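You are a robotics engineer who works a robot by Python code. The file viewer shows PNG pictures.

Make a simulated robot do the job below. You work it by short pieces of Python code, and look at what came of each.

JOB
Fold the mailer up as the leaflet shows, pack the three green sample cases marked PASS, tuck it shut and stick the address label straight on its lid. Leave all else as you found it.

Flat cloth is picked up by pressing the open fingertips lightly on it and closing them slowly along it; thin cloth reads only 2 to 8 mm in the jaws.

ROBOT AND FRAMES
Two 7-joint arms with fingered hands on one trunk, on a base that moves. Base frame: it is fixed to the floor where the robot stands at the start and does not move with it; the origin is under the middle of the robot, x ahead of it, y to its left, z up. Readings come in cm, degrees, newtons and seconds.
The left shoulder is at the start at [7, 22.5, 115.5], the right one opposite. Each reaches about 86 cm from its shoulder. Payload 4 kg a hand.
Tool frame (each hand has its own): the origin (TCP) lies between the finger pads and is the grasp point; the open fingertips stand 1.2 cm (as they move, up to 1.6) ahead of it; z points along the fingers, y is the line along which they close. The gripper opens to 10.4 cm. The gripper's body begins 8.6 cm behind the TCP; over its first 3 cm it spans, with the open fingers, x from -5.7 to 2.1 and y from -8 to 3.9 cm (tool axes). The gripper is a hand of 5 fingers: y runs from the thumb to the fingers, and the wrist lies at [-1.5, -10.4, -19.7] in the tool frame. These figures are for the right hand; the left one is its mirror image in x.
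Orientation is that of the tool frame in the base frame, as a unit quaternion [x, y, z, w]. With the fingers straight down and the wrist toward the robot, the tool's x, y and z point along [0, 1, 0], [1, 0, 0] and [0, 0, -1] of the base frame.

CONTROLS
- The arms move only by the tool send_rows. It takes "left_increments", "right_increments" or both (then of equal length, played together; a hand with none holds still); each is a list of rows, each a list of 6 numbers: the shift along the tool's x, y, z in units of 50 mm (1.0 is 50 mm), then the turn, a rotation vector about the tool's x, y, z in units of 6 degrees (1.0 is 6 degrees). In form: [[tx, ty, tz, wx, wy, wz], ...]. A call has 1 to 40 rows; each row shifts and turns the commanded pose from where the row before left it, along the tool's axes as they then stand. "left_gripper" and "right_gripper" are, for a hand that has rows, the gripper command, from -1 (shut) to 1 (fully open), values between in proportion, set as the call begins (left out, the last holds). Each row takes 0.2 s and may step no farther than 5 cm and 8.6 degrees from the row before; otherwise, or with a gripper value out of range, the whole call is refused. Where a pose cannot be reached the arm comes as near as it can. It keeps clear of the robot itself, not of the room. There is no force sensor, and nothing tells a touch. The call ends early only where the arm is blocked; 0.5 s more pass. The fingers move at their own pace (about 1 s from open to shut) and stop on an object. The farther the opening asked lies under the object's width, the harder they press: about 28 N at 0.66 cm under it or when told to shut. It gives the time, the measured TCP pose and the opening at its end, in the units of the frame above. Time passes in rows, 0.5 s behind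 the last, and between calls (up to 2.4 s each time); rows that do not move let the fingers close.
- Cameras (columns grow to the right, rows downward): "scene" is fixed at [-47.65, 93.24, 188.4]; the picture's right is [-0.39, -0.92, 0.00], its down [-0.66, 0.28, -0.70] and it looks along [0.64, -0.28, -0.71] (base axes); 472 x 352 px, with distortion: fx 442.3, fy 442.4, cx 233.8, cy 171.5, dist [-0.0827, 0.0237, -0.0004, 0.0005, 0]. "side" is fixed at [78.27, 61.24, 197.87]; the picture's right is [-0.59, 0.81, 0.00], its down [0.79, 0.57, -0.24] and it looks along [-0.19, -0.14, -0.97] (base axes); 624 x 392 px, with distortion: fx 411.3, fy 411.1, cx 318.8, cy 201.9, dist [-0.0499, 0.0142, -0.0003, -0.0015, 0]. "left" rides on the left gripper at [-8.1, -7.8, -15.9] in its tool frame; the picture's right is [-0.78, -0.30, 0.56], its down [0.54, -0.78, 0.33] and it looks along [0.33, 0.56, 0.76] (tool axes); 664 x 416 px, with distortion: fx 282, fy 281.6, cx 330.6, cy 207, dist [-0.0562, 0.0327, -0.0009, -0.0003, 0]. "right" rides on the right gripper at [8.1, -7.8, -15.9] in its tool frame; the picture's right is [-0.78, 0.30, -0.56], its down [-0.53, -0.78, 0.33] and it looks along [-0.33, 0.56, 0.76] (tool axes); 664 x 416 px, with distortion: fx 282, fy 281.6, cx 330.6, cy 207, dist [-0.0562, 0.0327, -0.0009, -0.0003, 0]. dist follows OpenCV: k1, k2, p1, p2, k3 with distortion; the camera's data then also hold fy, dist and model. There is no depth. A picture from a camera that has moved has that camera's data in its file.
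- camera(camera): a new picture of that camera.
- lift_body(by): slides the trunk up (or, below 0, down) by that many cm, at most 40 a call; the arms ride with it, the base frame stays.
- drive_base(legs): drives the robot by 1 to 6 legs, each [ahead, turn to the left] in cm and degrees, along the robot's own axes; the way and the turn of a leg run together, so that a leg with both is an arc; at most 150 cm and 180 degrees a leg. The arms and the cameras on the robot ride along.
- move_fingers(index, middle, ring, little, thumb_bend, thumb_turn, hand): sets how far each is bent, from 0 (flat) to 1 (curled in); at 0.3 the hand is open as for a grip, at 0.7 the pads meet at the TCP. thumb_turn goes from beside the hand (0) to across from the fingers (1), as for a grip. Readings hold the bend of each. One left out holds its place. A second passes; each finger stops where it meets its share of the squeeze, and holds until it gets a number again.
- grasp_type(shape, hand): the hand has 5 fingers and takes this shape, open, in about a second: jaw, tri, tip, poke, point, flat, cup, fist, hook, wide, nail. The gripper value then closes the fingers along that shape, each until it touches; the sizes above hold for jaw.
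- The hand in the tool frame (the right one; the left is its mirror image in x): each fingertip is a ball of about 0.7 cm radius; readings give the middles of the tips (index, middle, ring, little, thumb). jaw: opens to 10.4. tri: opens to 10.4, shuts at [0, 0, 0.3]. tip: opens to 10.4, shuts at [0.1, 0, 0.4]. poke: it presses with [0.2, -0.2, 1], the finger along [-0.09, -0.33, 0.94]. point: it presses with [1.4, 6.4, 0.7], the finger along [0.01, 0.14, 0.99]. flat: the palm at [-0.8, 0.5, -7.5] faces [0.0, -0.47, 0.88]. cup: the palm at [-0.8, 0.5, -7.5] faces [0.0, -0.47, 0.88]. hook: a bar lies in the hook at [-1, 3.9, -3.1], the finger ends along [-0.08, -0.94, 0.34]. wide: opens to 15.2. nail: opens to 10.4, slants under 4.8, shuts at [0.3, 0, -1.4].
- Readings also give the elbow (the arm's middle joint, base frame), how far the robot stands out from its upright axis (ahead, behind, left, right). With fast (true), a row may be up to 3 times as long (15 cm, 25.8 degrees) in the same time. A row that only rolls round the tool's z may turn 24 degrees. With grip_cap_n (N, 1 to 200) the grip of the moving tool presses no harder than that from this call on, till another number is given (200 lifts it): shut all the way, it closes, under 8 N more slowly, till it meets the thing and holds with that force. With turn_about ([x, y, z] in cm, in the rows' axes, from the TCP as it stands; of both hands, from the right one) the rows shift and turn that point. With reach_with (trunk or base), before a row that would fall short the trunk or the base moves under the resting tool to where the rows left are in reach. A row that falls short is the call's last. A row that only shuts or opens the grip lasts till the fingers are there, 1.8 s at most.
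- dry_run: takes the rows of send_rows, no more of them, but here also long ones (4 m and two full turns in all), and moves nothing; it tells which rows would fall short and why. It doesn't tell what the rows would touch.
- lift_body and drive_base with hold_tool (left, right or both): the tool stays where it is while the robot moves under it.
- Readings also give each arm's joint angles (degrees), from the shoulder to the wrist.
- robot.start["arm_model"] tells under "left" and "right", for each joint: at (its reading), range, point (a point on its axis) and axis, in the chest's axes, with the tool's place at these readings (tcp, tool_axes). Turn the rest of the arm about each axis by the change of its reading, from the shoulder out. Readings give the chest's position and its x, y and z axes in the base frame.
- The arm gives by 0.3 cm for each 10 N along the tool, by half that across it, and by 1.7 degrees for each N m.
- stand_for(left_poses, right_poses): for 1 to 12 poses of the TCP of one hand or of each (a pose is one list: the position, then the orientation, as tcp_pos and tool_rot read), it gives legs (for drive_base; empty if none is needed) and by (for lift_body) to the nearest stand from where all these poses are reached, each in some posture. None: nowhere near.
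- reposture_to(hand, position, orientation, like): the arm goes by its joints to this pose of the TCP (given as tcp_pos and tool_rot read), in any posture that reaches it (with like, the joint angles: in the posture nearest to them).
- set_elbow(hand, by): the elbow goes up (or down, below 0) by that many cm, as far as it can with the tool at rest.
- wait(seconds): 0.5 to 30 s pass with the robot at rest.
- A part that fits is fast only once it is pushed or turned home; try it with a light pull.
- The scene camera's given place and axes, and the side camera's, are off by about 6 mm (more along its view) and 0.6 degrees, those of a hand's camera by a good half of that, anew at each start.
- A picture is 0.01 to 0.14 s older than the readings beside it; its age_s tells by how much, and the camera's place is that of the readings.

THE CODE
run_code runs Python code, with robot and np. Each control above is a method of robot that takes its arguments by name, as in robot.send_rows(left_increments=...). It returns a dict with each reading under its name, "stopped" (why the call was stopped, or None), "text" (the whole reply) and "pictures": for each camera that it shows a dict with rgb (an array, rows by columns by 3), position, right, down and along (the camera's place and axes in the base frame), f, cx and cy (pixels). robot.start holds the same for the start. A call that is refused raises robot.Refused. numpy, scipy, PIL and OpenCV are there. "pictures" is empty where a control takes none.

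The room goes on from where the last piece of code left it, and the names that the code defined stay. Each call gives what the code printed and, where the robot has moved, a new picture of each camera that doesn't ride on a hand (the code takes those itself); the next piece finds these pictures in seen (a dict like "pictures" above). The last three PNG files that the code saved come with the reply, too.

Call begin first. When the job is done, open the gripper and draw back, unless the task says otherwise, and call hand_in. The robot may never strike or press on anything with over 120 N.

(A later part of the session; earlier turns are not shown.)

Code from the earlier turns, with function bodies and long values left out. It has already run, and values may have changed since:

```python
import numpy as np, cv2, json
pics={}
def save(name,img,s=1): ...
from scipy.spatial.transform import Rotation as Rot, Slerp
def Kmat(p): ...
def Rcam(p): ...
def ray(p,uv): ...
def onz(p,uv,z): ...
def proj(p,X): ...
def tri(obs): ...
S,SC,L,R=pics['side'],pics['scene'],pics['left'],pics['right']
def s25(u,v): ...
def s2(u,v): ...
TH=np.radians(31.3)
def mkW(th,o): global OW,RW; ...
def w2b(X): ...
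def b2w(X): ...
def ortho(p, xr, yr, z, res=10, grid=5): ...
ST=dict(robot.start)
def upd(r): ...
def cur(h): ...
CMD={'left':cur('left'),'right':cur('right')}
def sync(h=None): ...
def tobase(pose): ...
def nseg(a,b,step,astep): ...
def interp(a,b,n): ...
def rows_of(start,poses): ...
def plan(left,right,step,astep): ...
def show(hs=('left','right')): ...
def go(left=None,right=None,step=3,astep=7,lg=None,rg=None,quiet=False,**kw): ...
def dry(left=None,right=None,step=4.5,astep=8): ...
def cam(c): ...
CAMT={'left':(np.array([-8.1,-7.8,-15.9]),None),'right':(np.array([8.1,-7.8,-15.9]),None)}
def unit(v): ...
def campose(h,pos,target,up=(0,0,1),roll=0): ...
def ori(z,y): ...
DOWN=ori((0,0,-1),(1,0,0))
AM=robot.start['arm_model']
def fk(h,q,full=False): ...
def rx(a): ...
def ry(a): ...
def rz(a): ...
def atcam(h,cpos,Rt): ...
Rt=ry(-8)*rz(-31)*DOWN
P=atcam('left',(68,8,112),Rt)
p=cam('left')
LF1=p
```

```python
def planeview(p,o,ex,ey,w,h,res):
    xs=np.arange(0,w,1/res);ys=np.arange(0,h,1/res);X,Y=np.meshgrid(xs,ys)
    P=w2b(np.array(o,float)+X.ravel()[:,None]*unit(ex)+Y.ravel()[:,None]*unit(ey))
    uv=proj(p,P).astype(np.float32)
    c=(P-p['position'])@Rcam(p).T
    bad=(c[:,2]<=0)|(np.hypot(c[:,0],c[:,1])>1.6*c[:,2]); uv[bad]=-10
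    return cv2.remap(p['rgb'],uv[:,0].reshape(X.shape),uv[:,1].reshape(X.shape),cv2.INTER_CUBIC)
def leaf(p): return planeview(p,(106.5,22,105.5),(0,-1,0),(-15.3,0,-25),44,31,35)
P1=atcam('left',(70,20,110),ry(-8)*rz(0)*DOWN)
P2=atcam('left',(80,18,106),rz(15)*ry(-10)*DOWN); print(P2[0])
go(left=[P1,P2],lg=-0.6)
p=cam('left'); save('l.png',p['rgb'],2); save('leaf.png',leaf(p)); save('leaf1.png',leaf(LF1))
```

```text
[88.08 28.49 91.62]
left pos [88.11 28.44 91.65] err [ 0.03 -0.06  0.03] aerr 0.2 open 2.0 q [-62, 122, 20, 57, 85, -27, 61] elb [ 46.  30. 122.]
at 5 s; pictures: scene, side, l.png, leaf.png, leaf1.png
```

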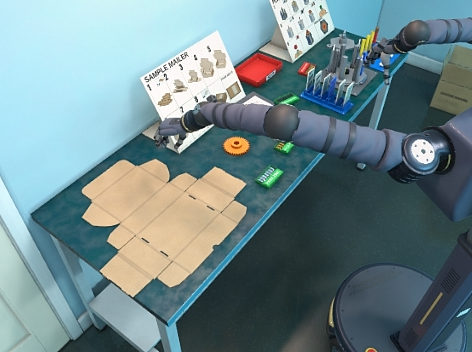

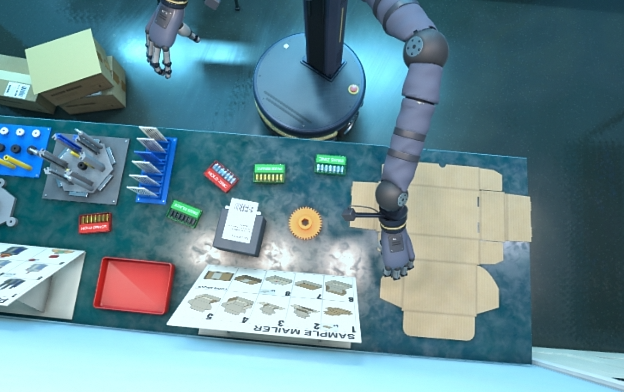

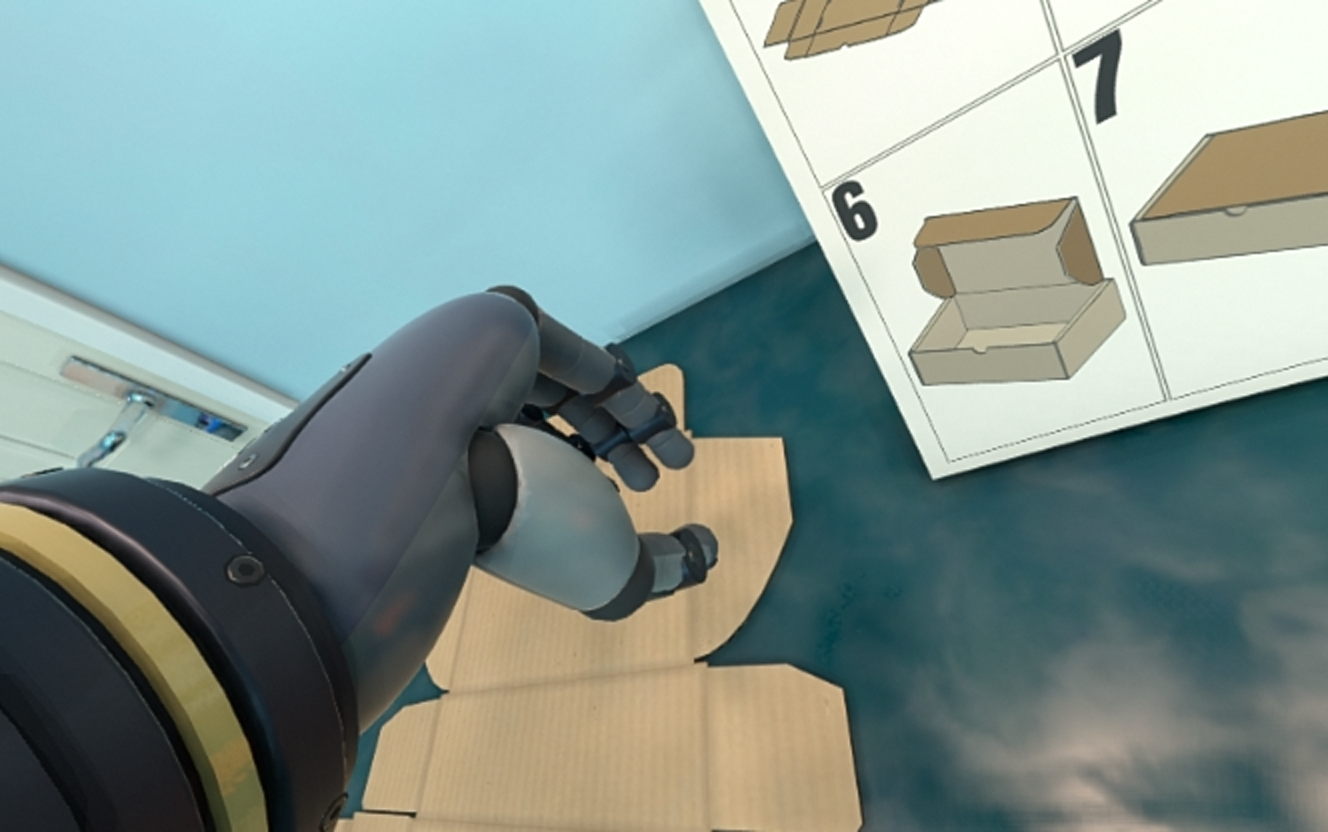

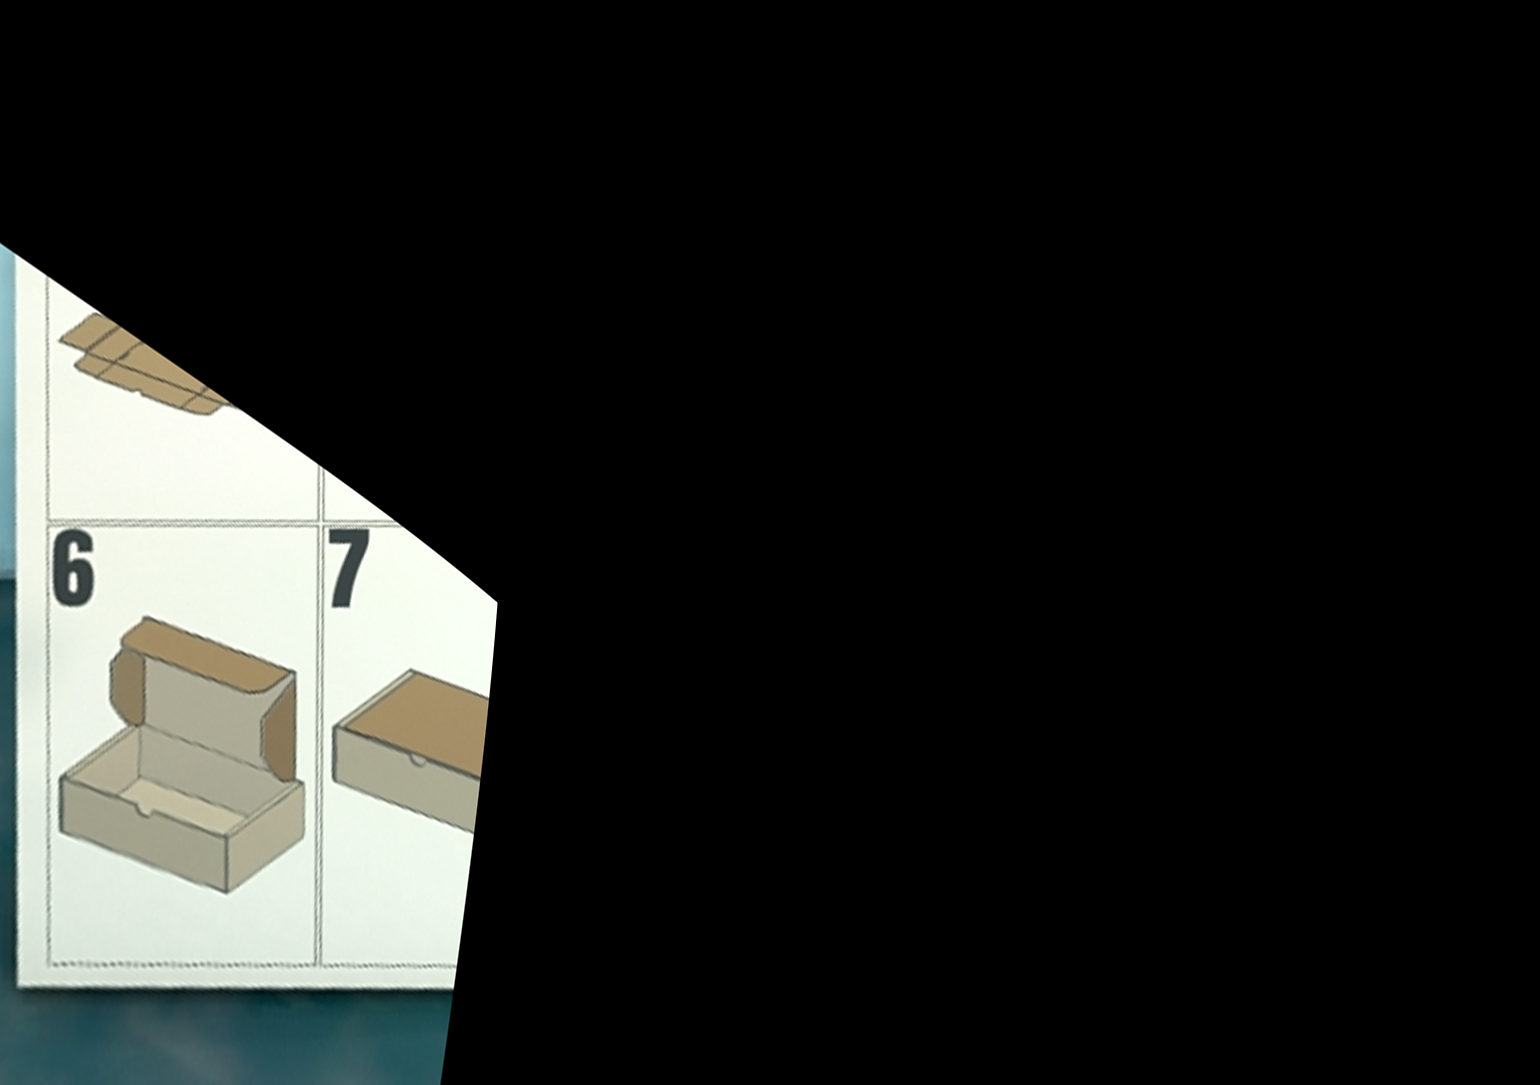

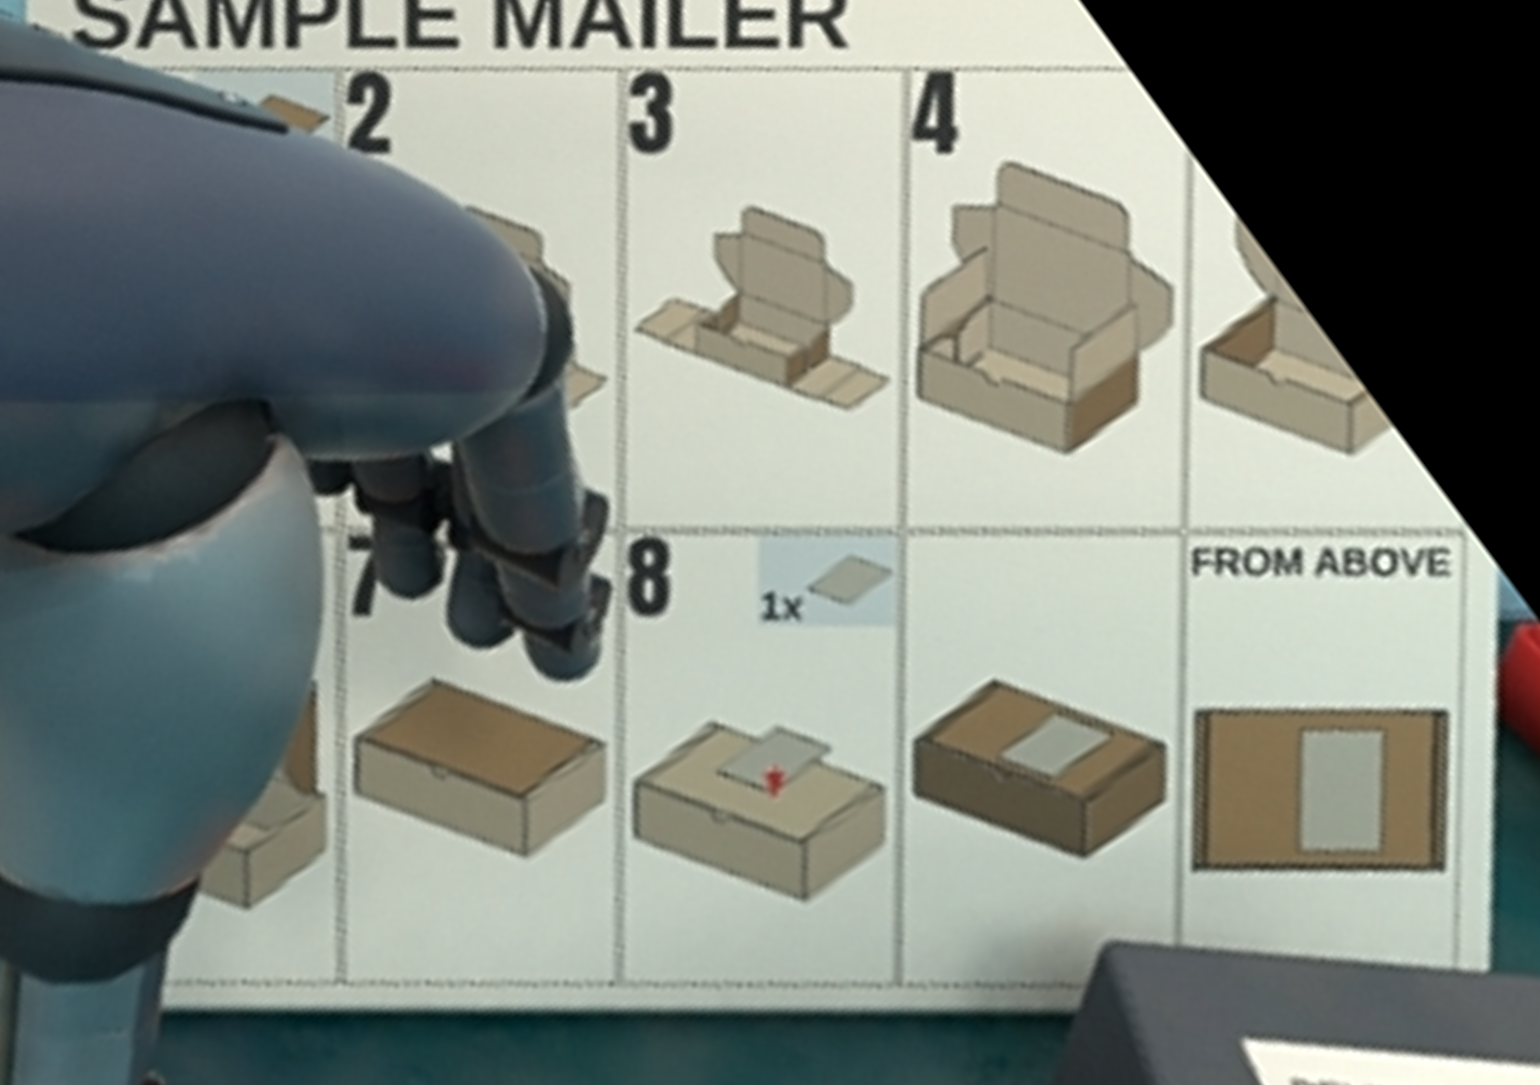

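```python
P2=atcam('left',(78,12,119),rz(0)*ry(-15)*DOWN); print(P2[0])
P1=atcam('left',(76,18,117),rz(15)*ry(-10)*DOWN)
go(left=[P1,P2])
p=cam('left'); save('l.png',p['rgb'],2); save('leaf.png',leaf(p))
```

```text
[ 89.73  20.04 105.59]
left pos [ 89.74  20.2  105.59] err [ 0.01  0.15 -0.  ] aerr 0.2 open 2.0 q [-49, 124, 27, 59, 94, -33, 37] elb [ 45.  30. 126.]
at 7 s; pictures: scene, side, l.png, leaf.png
```

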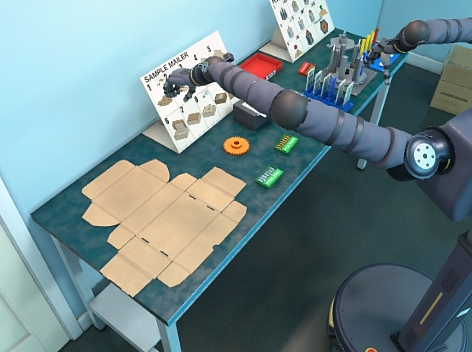

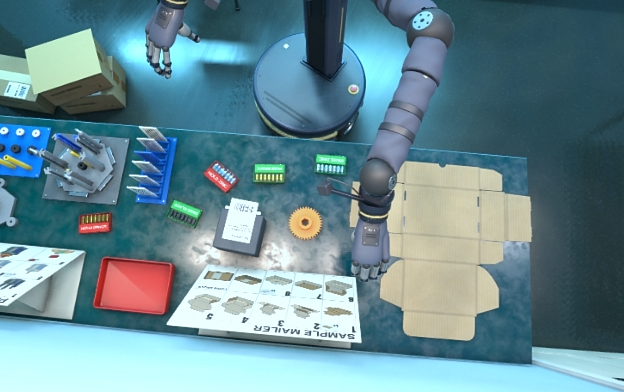

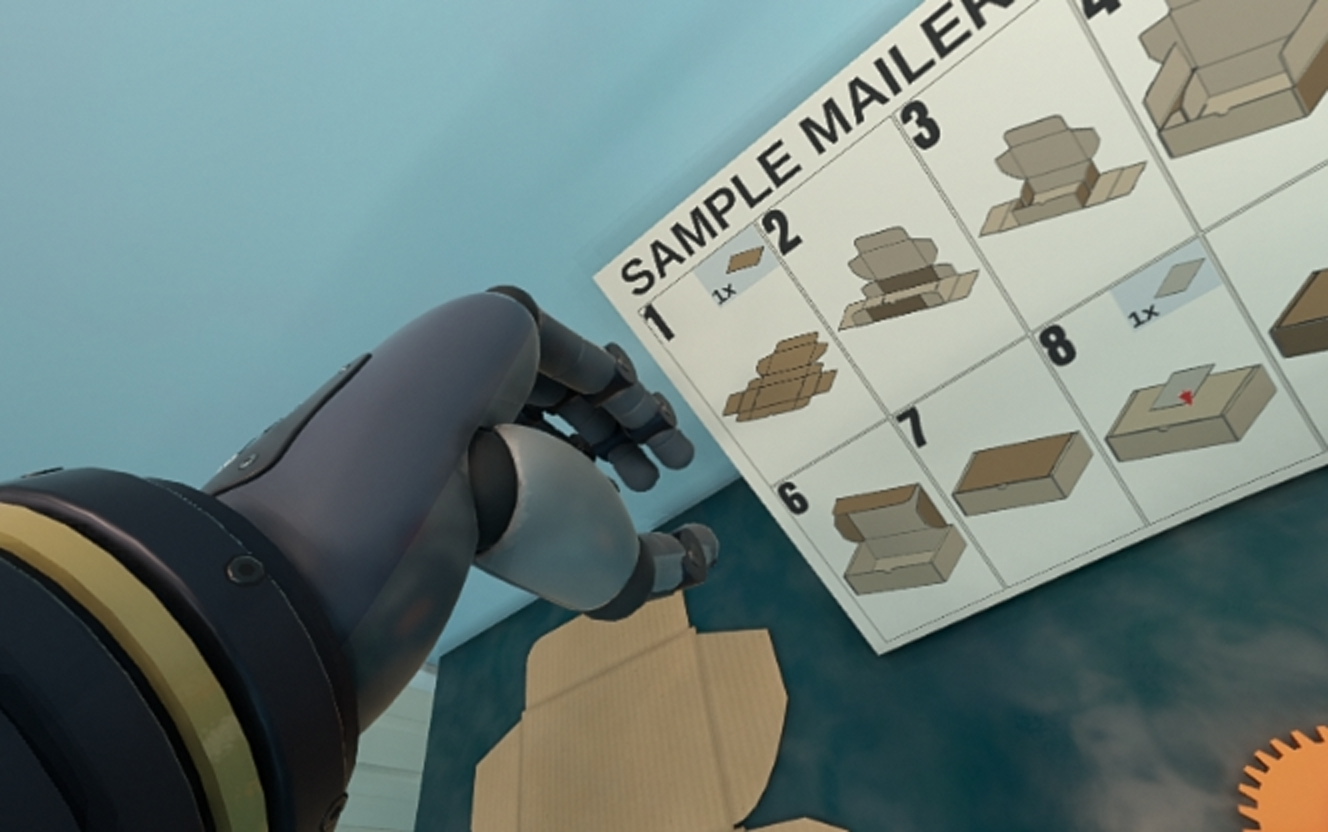

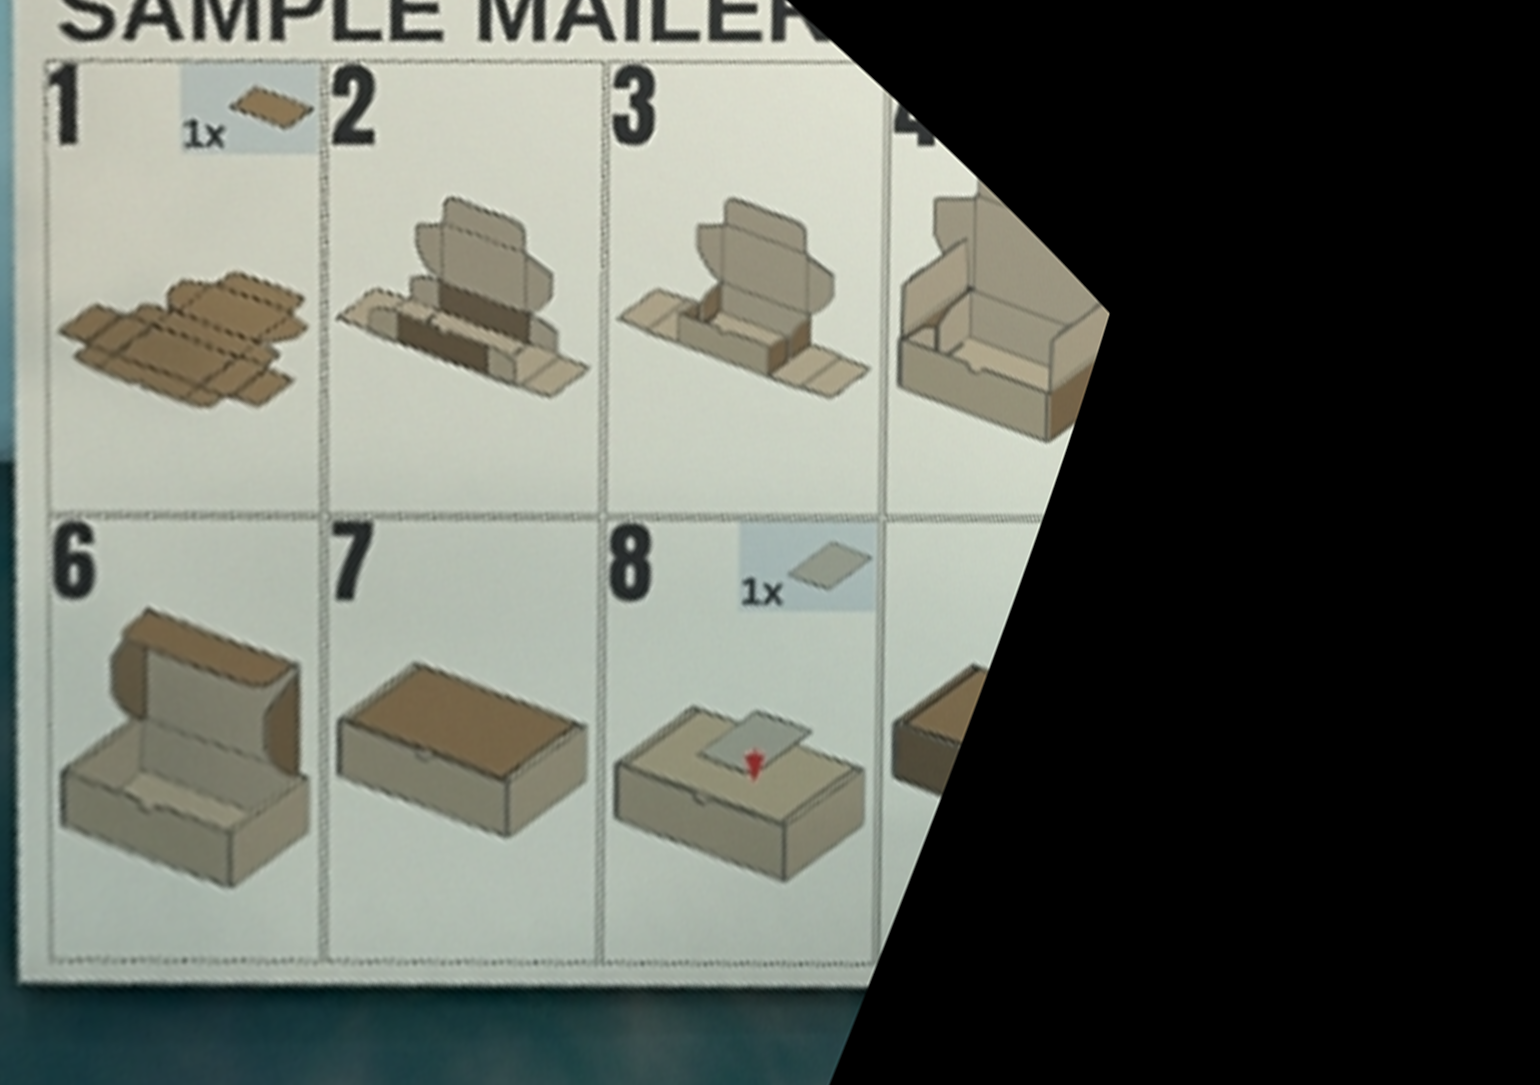

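```python
go(left=(np.array([55,22,110.]),DOWN),step=4)
from scipy.optimize import least_squares
def chest():
    return np.array(ST['chest position'],float), np.array(ST['chest axes'],float).T
def ik_local(h,p,Rm,q0,w=0.002,elb=None):
    rng=np.array(AM[h]['range']); 
    def f(q):
        a,b,pts,axs=fk(h,q,True)
        e=[(a-p),Rot.from_matrix(b@Rm.T).as_rotvec()*30,w*(q-q0)]
        if elb is not None: e.append(0.02*(pts[3]-elb))
        return np.concatenate(e)
    s=least_squares(f,np.clip(q0,rng[:,0]+1,rng[:,1]-1),bounds=(rng[:,0],rng[:,1]))
    return s.x,np.linalg.norm(s.fun[:6])
def ikW(h,pose,q0=None,**k):
    c,A=chest(); p=A.T@(w2b(pose[0])-c); Rm=A.T@RW@pose[1].as_matrix()
    return ik_local(h,p,Rm,np.array(ST[h+'_joint angles'] if q0 is None else q0,float),**k)
rng=np.random.default_rng(0)
for h,sg in(('left',1),('right',-1)):
    for t in range(8):
        r_=np.array(AM[h]['range']); q0=rng.uniform(r_[:,0],r_[:,1])*0.7
        q,e=ik_local(h,np.array([50,sg*12,-38.]),(rz(-sg*30)*DOWN).as_matrix(),q0,w=1e-4,elb=np.array([10,sg*45,-20]))
        if e<.1: print(h,q.round(0),fk(h,q,True)[2][3])
```

```text
left pos [ 55.15  22.04 110.02] err [0.15 0.04 0.02] aerr 0.4 open 2.0 q [45, 125, -32, 129, 90, -64, 55] elb [ 23.  45. 129.]
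left [ 28.  37. -45. 111.  33. -68.  21.] [ 20.93  41.02 -23.54]
left [  11.   11.  -16.  111. -159.   82.  172.] [ 15.27  28.11 -31.49]
left [  11.   11.  -16.  111. -159.   82.  172.] [ 15.27  28.11 -31.49]
left [ 28.  37. -45. 111.  33. -68.  21.] [ 20.92  41.01 -23.55]
left [  28.   37.  -45.  111. -147.   68. -159.] [ 20.93  41.01 -23.54]
left [  28.   37.  -45.  111. -147.   68. -159.] [ 20.93  41.02 -23.54]
right [ 28.  37. -45. 111.  33. -68.  21.] [ 20.93 -41.03 -23.57]
right [ 28.  37. -45. 111.  33. -68.  21.] [ 20.93 -41.02 -23.58]
right [ 28.  37. -45. 111.  33. -68.  21.] [ 20.94 -41.03 -23.57]
right [  11.   11.  -16.  111. -159.   82.  172.] [ 15.27 -28.11 -31.51]
right [  11.   11.  -16.  111. -159.   82.  172.] [ 15.27 -28.11 -31.51]
at 10 s; pictures: scene, side
```

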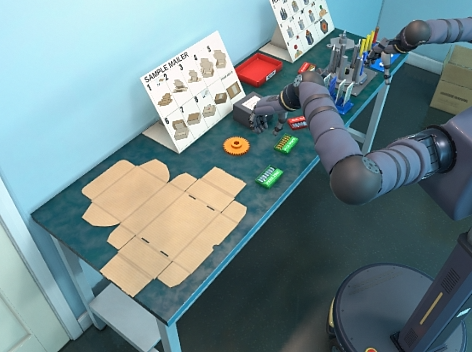

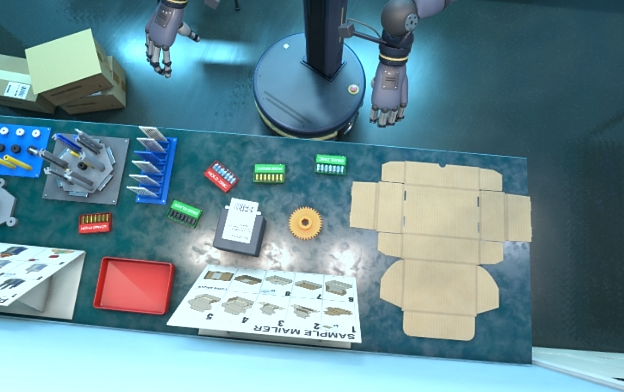

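```python
def repost(h,pose,like=None):
    p,q=tobase(pose)
    kw=dict(hand=h,position=p,orientation=q)
    if like is not None: kw['like']=[float(x) for x in like]
    r=upd(robot.reposture_to(**kw)); 
    if r['stopped']: print('STOPPED',r['stopped'])
    sync(h); show([h])
r=upd(robot.lift_body(by=8)); sync(); print(r['stopped'],ST['chest position'])
for h,sg in(('right',-1),('left',1)):
    pose=(b2w([44,sg*20,112]),rz(-31.3)*rz(-sg*15)*DOWN)
    q,e=ikW(h,pose,q0=[28,37,-45,111,33,-68,21]); print(q,e)
    repost(h,pose,q)
print(ST['stands out'])
print(b2w(onz(S,s25(593,22),0)))
```

```text
None [0.08, 0.06, 123.43]
[  54.02   48.14  -27.18  134.46   63.17 -106.8    43.97] 0.0008562623934027717
right pos [ 27.26 -39.96 111.91] err [0. 0. 0.] aerr 0.0 open 10.35 q [59, 53, -34, 134, 66, -101, 46] elb [ -3. -54. 114.]
[  54.38   47.92  -27.26  134.3    63.24 -107.04   44.01] 0.0008601179264111843
left pos [ 47.88  -5.85 112.05] err [0. 0. 0.] aerr 0.0 open 2.0 q [60, 53, -35, 134, 66, -101, 47] elb [ 47.  28. 115.]
[51.9, 27.0, 56.0, 56.0]
[-57.61 -47.64   0.  ]
at 19 s; pictures: scene, side
```

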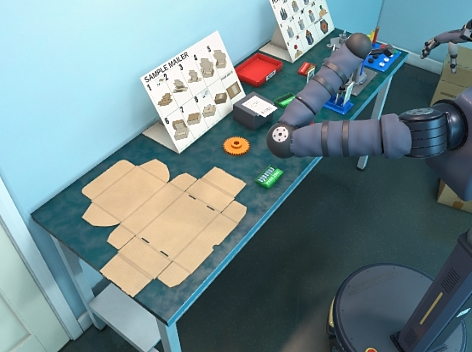

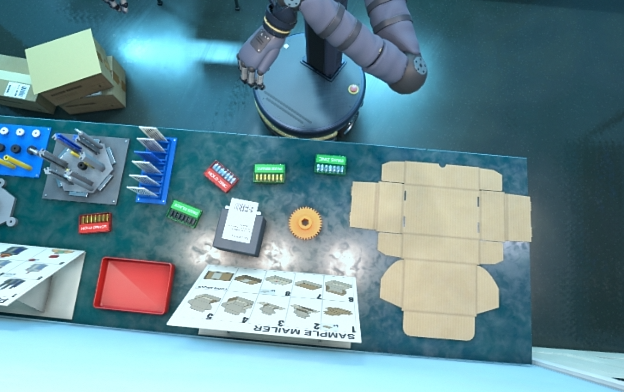

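```python
def basepose():
    x,y,a=ST['robot x, y, heading']; p=b2w([x,y,0]); return p[0],p[1],a-np.degrees(TH)
def drive(legs,**k):
    r=upd(robot.drive_base(legs=legs,**k)); sync(); print('stopped',r['stopped'],'base W',np.round(basepose(),1))
drive([[0,106.3]])
save('l.png',cam('left')['rgb'],1.2); save('r.png',cam('right')['rgb'],1.2)
```

```text
stopped None base W [ 0.2 -0.1 75.8]
at 24 s; pictures: scene, side, l.png, r.png
```

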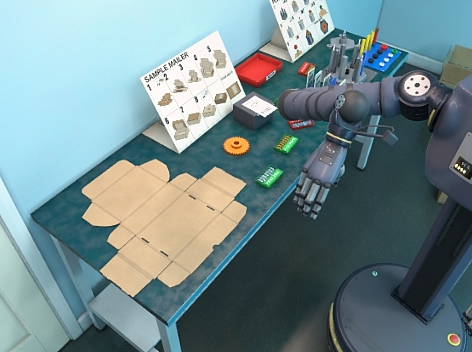

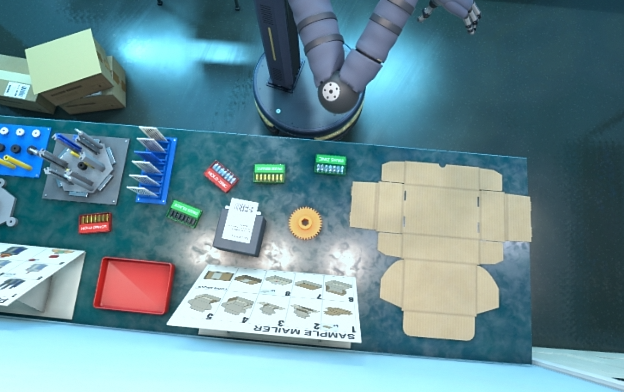

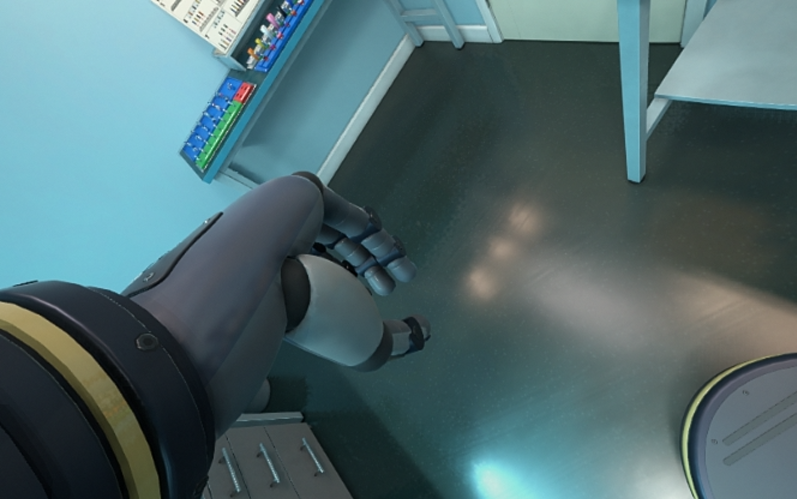

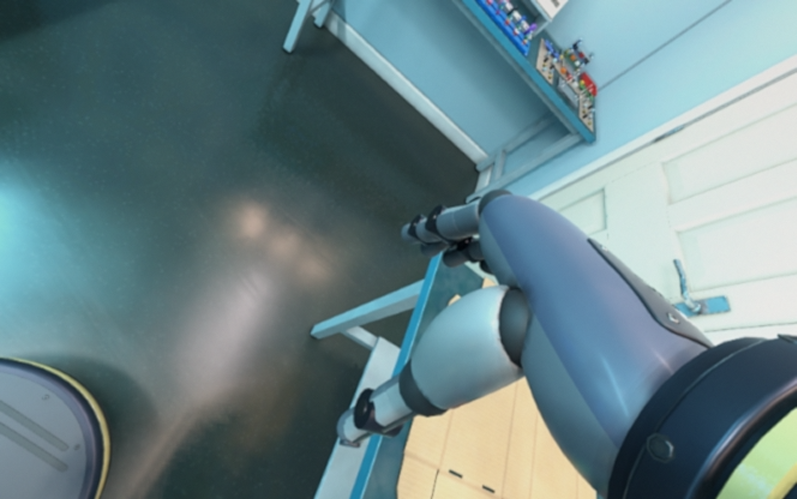

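```python
drive([[47,0],[0,-75.2]])
go(left=(np.array([62,66,98.]),rz(-20)*DOWN),right=(np.array([62,24,98.]),rz(20)*DOWN),step=4)
save('l.png',cam('left')['rgb'],2); save('r.png',cam('right')['rgb'],2)
```

```text
stopped None base W [11.6 45.7  1.5]
left pos [62.   65.89 98.  ] err [-0.   -0.11 -0.  ] aerr 0.3 open 2.0 q [44, 51, -44, 120, 49, -78, 32] elb [ 33.  93. 108.]
right pos [61.84 24.17 98.  ] err [-0.16  0.17 -0.  ] aerr 0.3 open 10.35 q [39, 57, -39, 122, 51, -75, 31] elb [ 33.  -3. 109.]
at 31 s; pictures: scene, side, l.png, r.png
```

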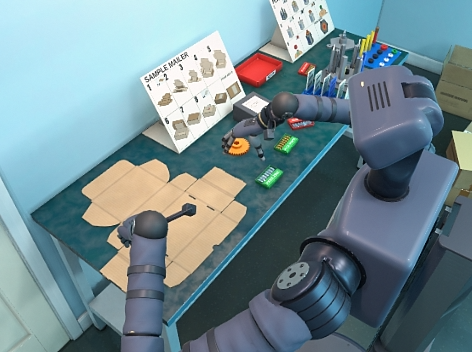

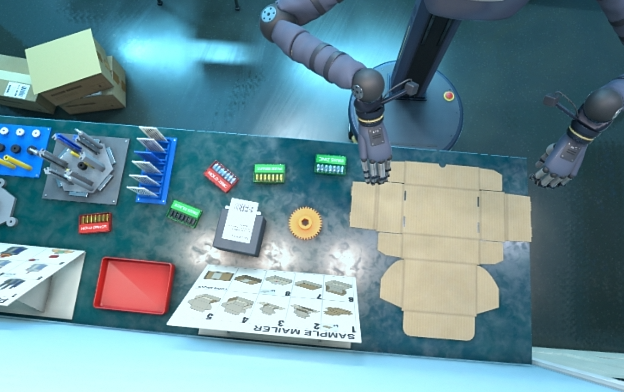

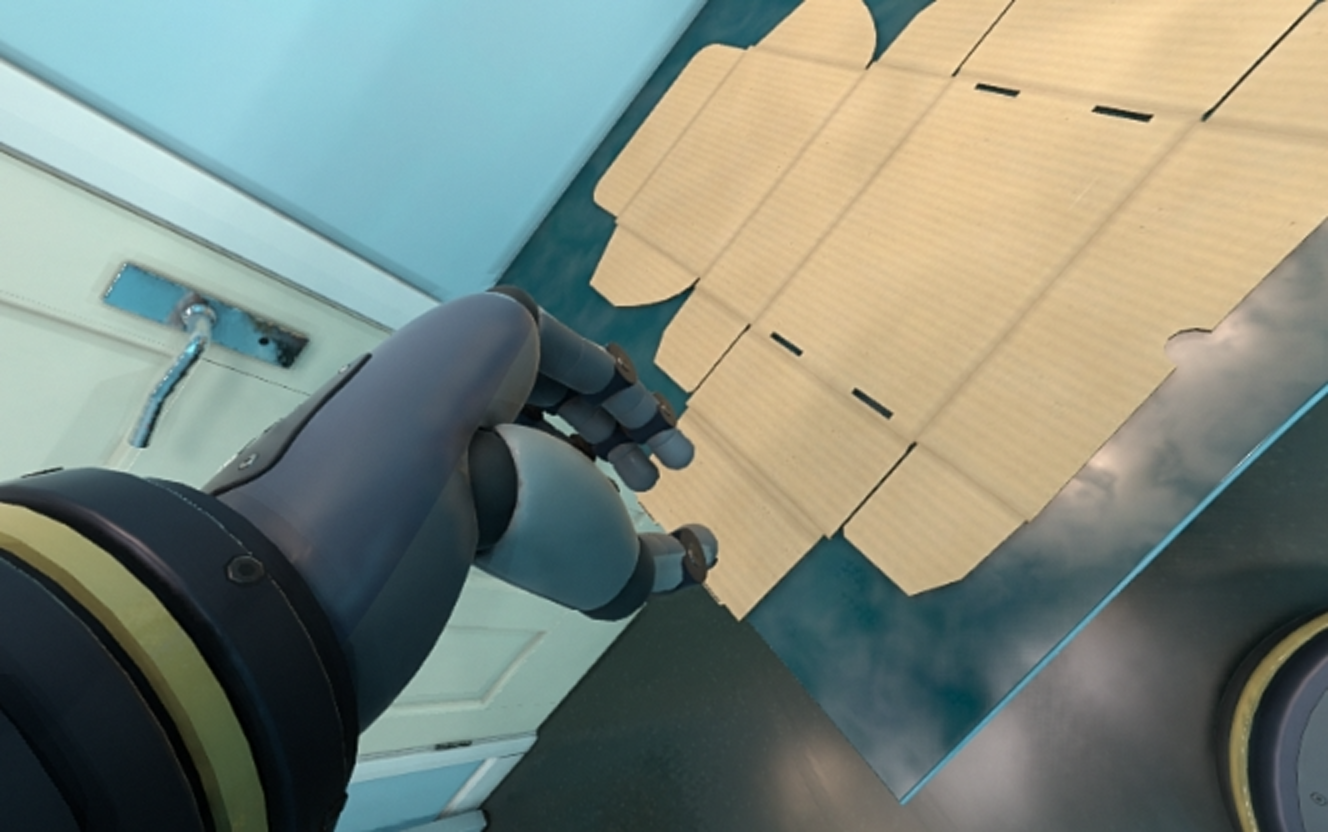

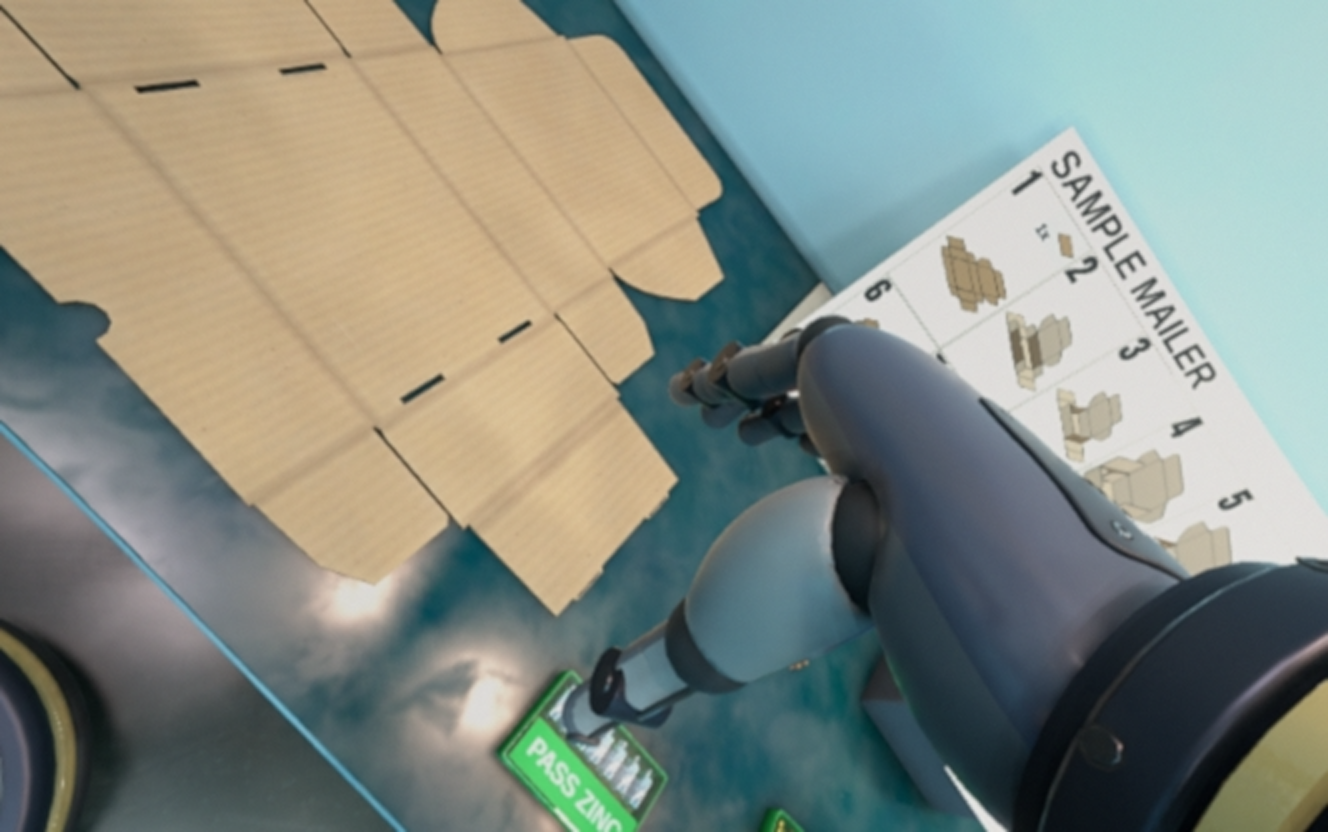

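```python
L0,R0=pics['left'],pics['right']
for a,b in [((786,344),(302,69)),((872,403),(167,87)),((997,90),(515,331)),((1122,114),(422,388)),((1204,119),(377,429)),((955,74),(556,315)),((914,444),(78,87))]:
    X,e=tri([(L0,s2(*a)),(R0,s2(*b))]); print(b2w(X),e)
save('ol.png',ortho(L0,(48,110),(15,76),80.3,18,grid=2))
save('or.png',ortho(R0,(48,110),(15,76),80.3,18,grid=2))
```

```text
[74.59 56.65 80.73] [0.17, 0.17]
[66.79 56.65 80.78] [0.21, 0.21]
[74.64 34.93 80.42] [0.22, 0.22]
[66.76 35.04 80.5 ] [0.27, 0.27]
[63.15 34.47 80.39] [0.29, 0.29]
[78.34 34.32 80.38] [0.18, 0.18]
[63.22 57.2  80.73] [0.2, 0.2]
at 31 s; pictures: ol.png, or.png
```

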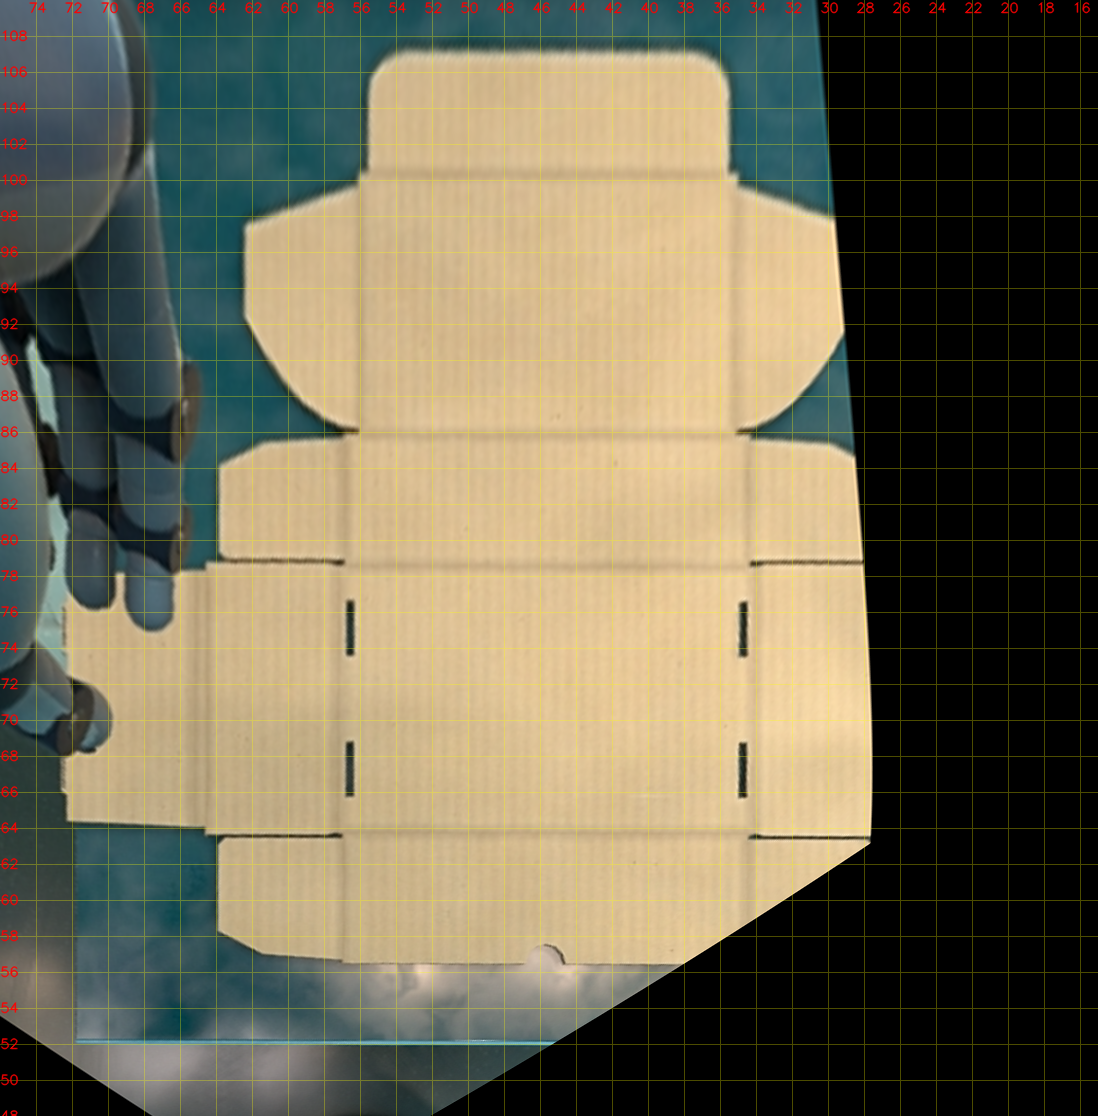

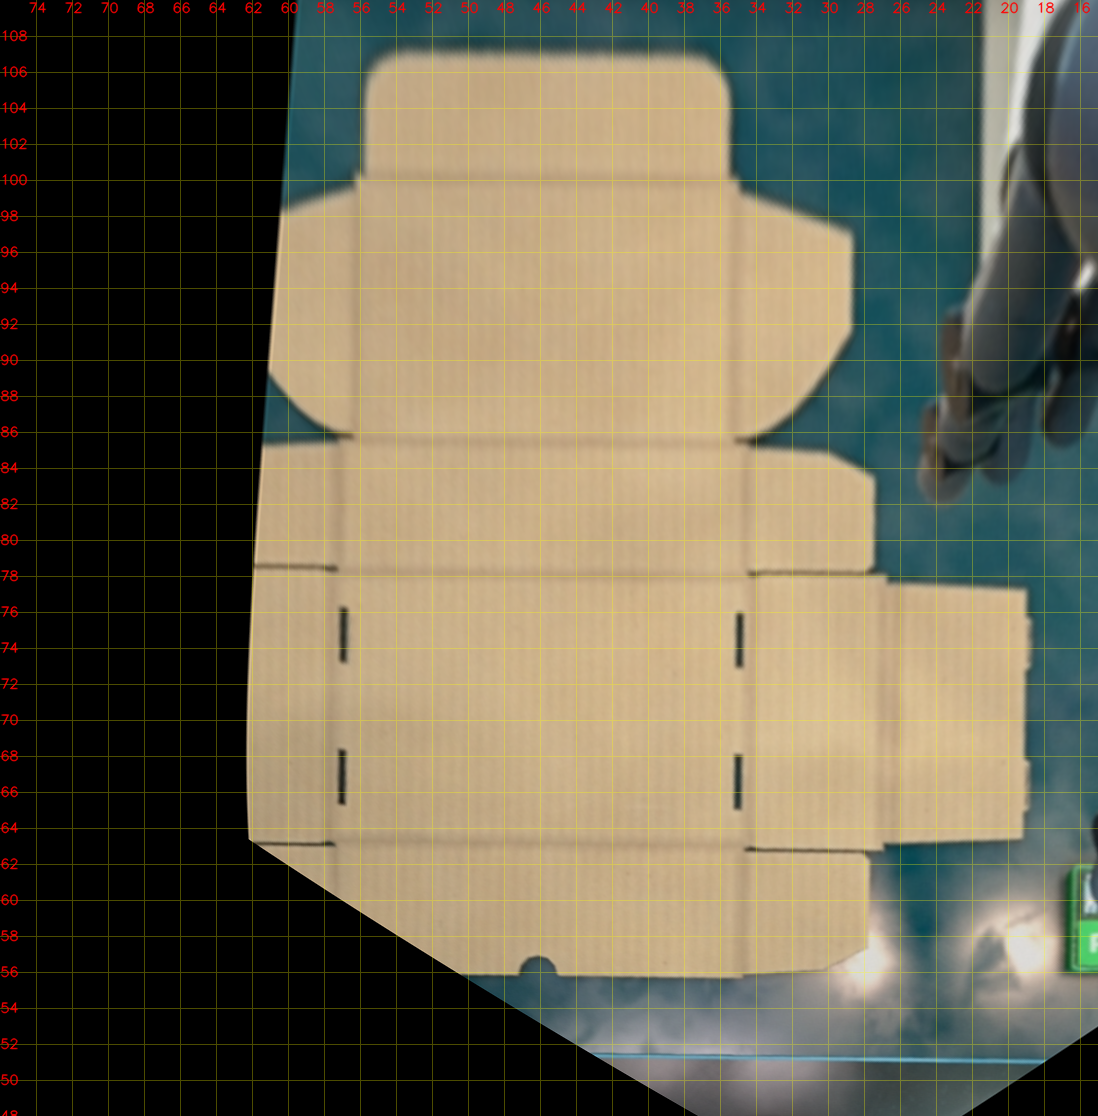

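```python
def lookpose(h,Rt,target,d,uv):
    c=unit([(uv[0]-330.6)/282,(uv[1]-207)/282,1]); dirw=Rt.apply(CAMT[h][1]@c)
    return atcam(h,np.array(target,float)-d*dirw,Rt)
views={'left':[L0],'right':[R0]}
tg=(70.7,45.8,80.5)
specs=[(-50,0,0,36,(470,200)),(-20,10,0,34,(480,230)),(20,10,0,36,(480,200)),(-30,-20,0,40,(500,260)),(-70,10,-10,38,(420,110)),(-10,0,-25,38,(450,150)),(-30,15,15,33,(480,170))]
PP={}
for h,sg in(('left',1),('right',-1)):
    PP[h]=[]
    for yaw,pi,ro,d,uv in specs:
        u=uv[0] if sg>0 else 661-uv[0]
        P=lookpose(h,rz(sg*yaw)*ry(pi)*rx(sg*ro)*DOWN,tg,d,(u,uv[1])); PP[h].append(P)
        print(h,P[0],ikW(h,P)[0].round(0),round(ikW(h,P)[1],2))
```

```text
left [74.58 56.86 97.68] [ 58.  26. -48.  80.  64. -72. -14.] 0.0
left [74.44 54.07 97.11] [ 63.  18. -54.  79.  46. -83.  24.] 0.0
left [64.75 55.26 98.52] [  55.   20.  -52.  104.   31. -112.   72.] 0.0
left [ 68.38  57.67 102.32] [ 45.  41. -44. 116.  40. -60.  26.] 0.0
left [78.02 64.65 93.53] [ 72.  11. -39.  26.  68. -88. -61.] 0.01
left [61.53 64.94 90.1 ] [ 25.  52. -37. 111.  57. -53.  36.] 0.0
left [72.96 54.25 97.75] [ 66.  16. -61.  81.  43. -90.  14.] 0.0
right [74.54 34.45 97.54] [ 56.  30. -46.  83.  64. -73. -13.] 0.0
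right [74.24 37.29 97.01] [ 61.  22. -52.  82.  46. -85.  25.] 0.0
right [64.44 36.29 98.42] [  53.   23.  -50.  107.   31. -113.   73.] 0.0
right [ 68.29  33.7  102.1 ] [ 41.  45. -41. 118.  40. -60.  26.] 0.0
right [78.06 26.65 93.4 ] [ 68.  16. -39.  34.  70. -89. -58.] 0.01
right [61.3  26.53 89.9 ] [ 20.  56. -34. 113.  57. -51.  38.] 0.0
right [72.82 37.06 97.71] [ 65.  20. -59.  85.  43. -91.  15.] 0.0
at 31 s; pictures: none, as the robot has not moved
```

```python
PARK={'left':(np.array([58,76,102.]),rz(-20)*DOWN),'right':(np.array([58,14,102.]),rz(20)*DOWN)}
go(left=PARK['left'],right=PARK['right'],step=4,lg=-0.6,rg=-0.6,quiet=True)
vt={'left':[],'right':[]}
for h in('left','right'):
    for i,P in enumerate(PP[h]):
        if i==4: continue
        go(**{h:P},step=4,astep=8,quiet=True); upd(robot.wait(seconds=0.5))
        p=cam(h); views[h].append(p); vt[h].append(cur(h))
    go(**{h:PARK[h]},step=4,astep=8)
for h in('left','right'):
    ims=[v['rgb'] for v in views[h][1:]]
    save(h+'.png',np.vstack([np.hstack(ims[i:i+2]) for i in(0,2,4)]))
S1=cam('side');SC1=cam('scene')
```

```text
left pos [ 58.01  76.03 101.86] err [ 0.01  0.03 -0.14] aerr 0.2 open 2.0 q [50, 78, -50, 125, 69, -62, 26] elb [ 25. 100. 119.]
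right pos [ 58.1   14.02 102.01] err [0.1  0.02 0.01] aerr 0.1 open 2.1 q [44, 85, -46, 125, 72, -56, 24] elb [ 23.  -9. 122.]
at 65 s; pictures: scene, side, left.png, right.png
```

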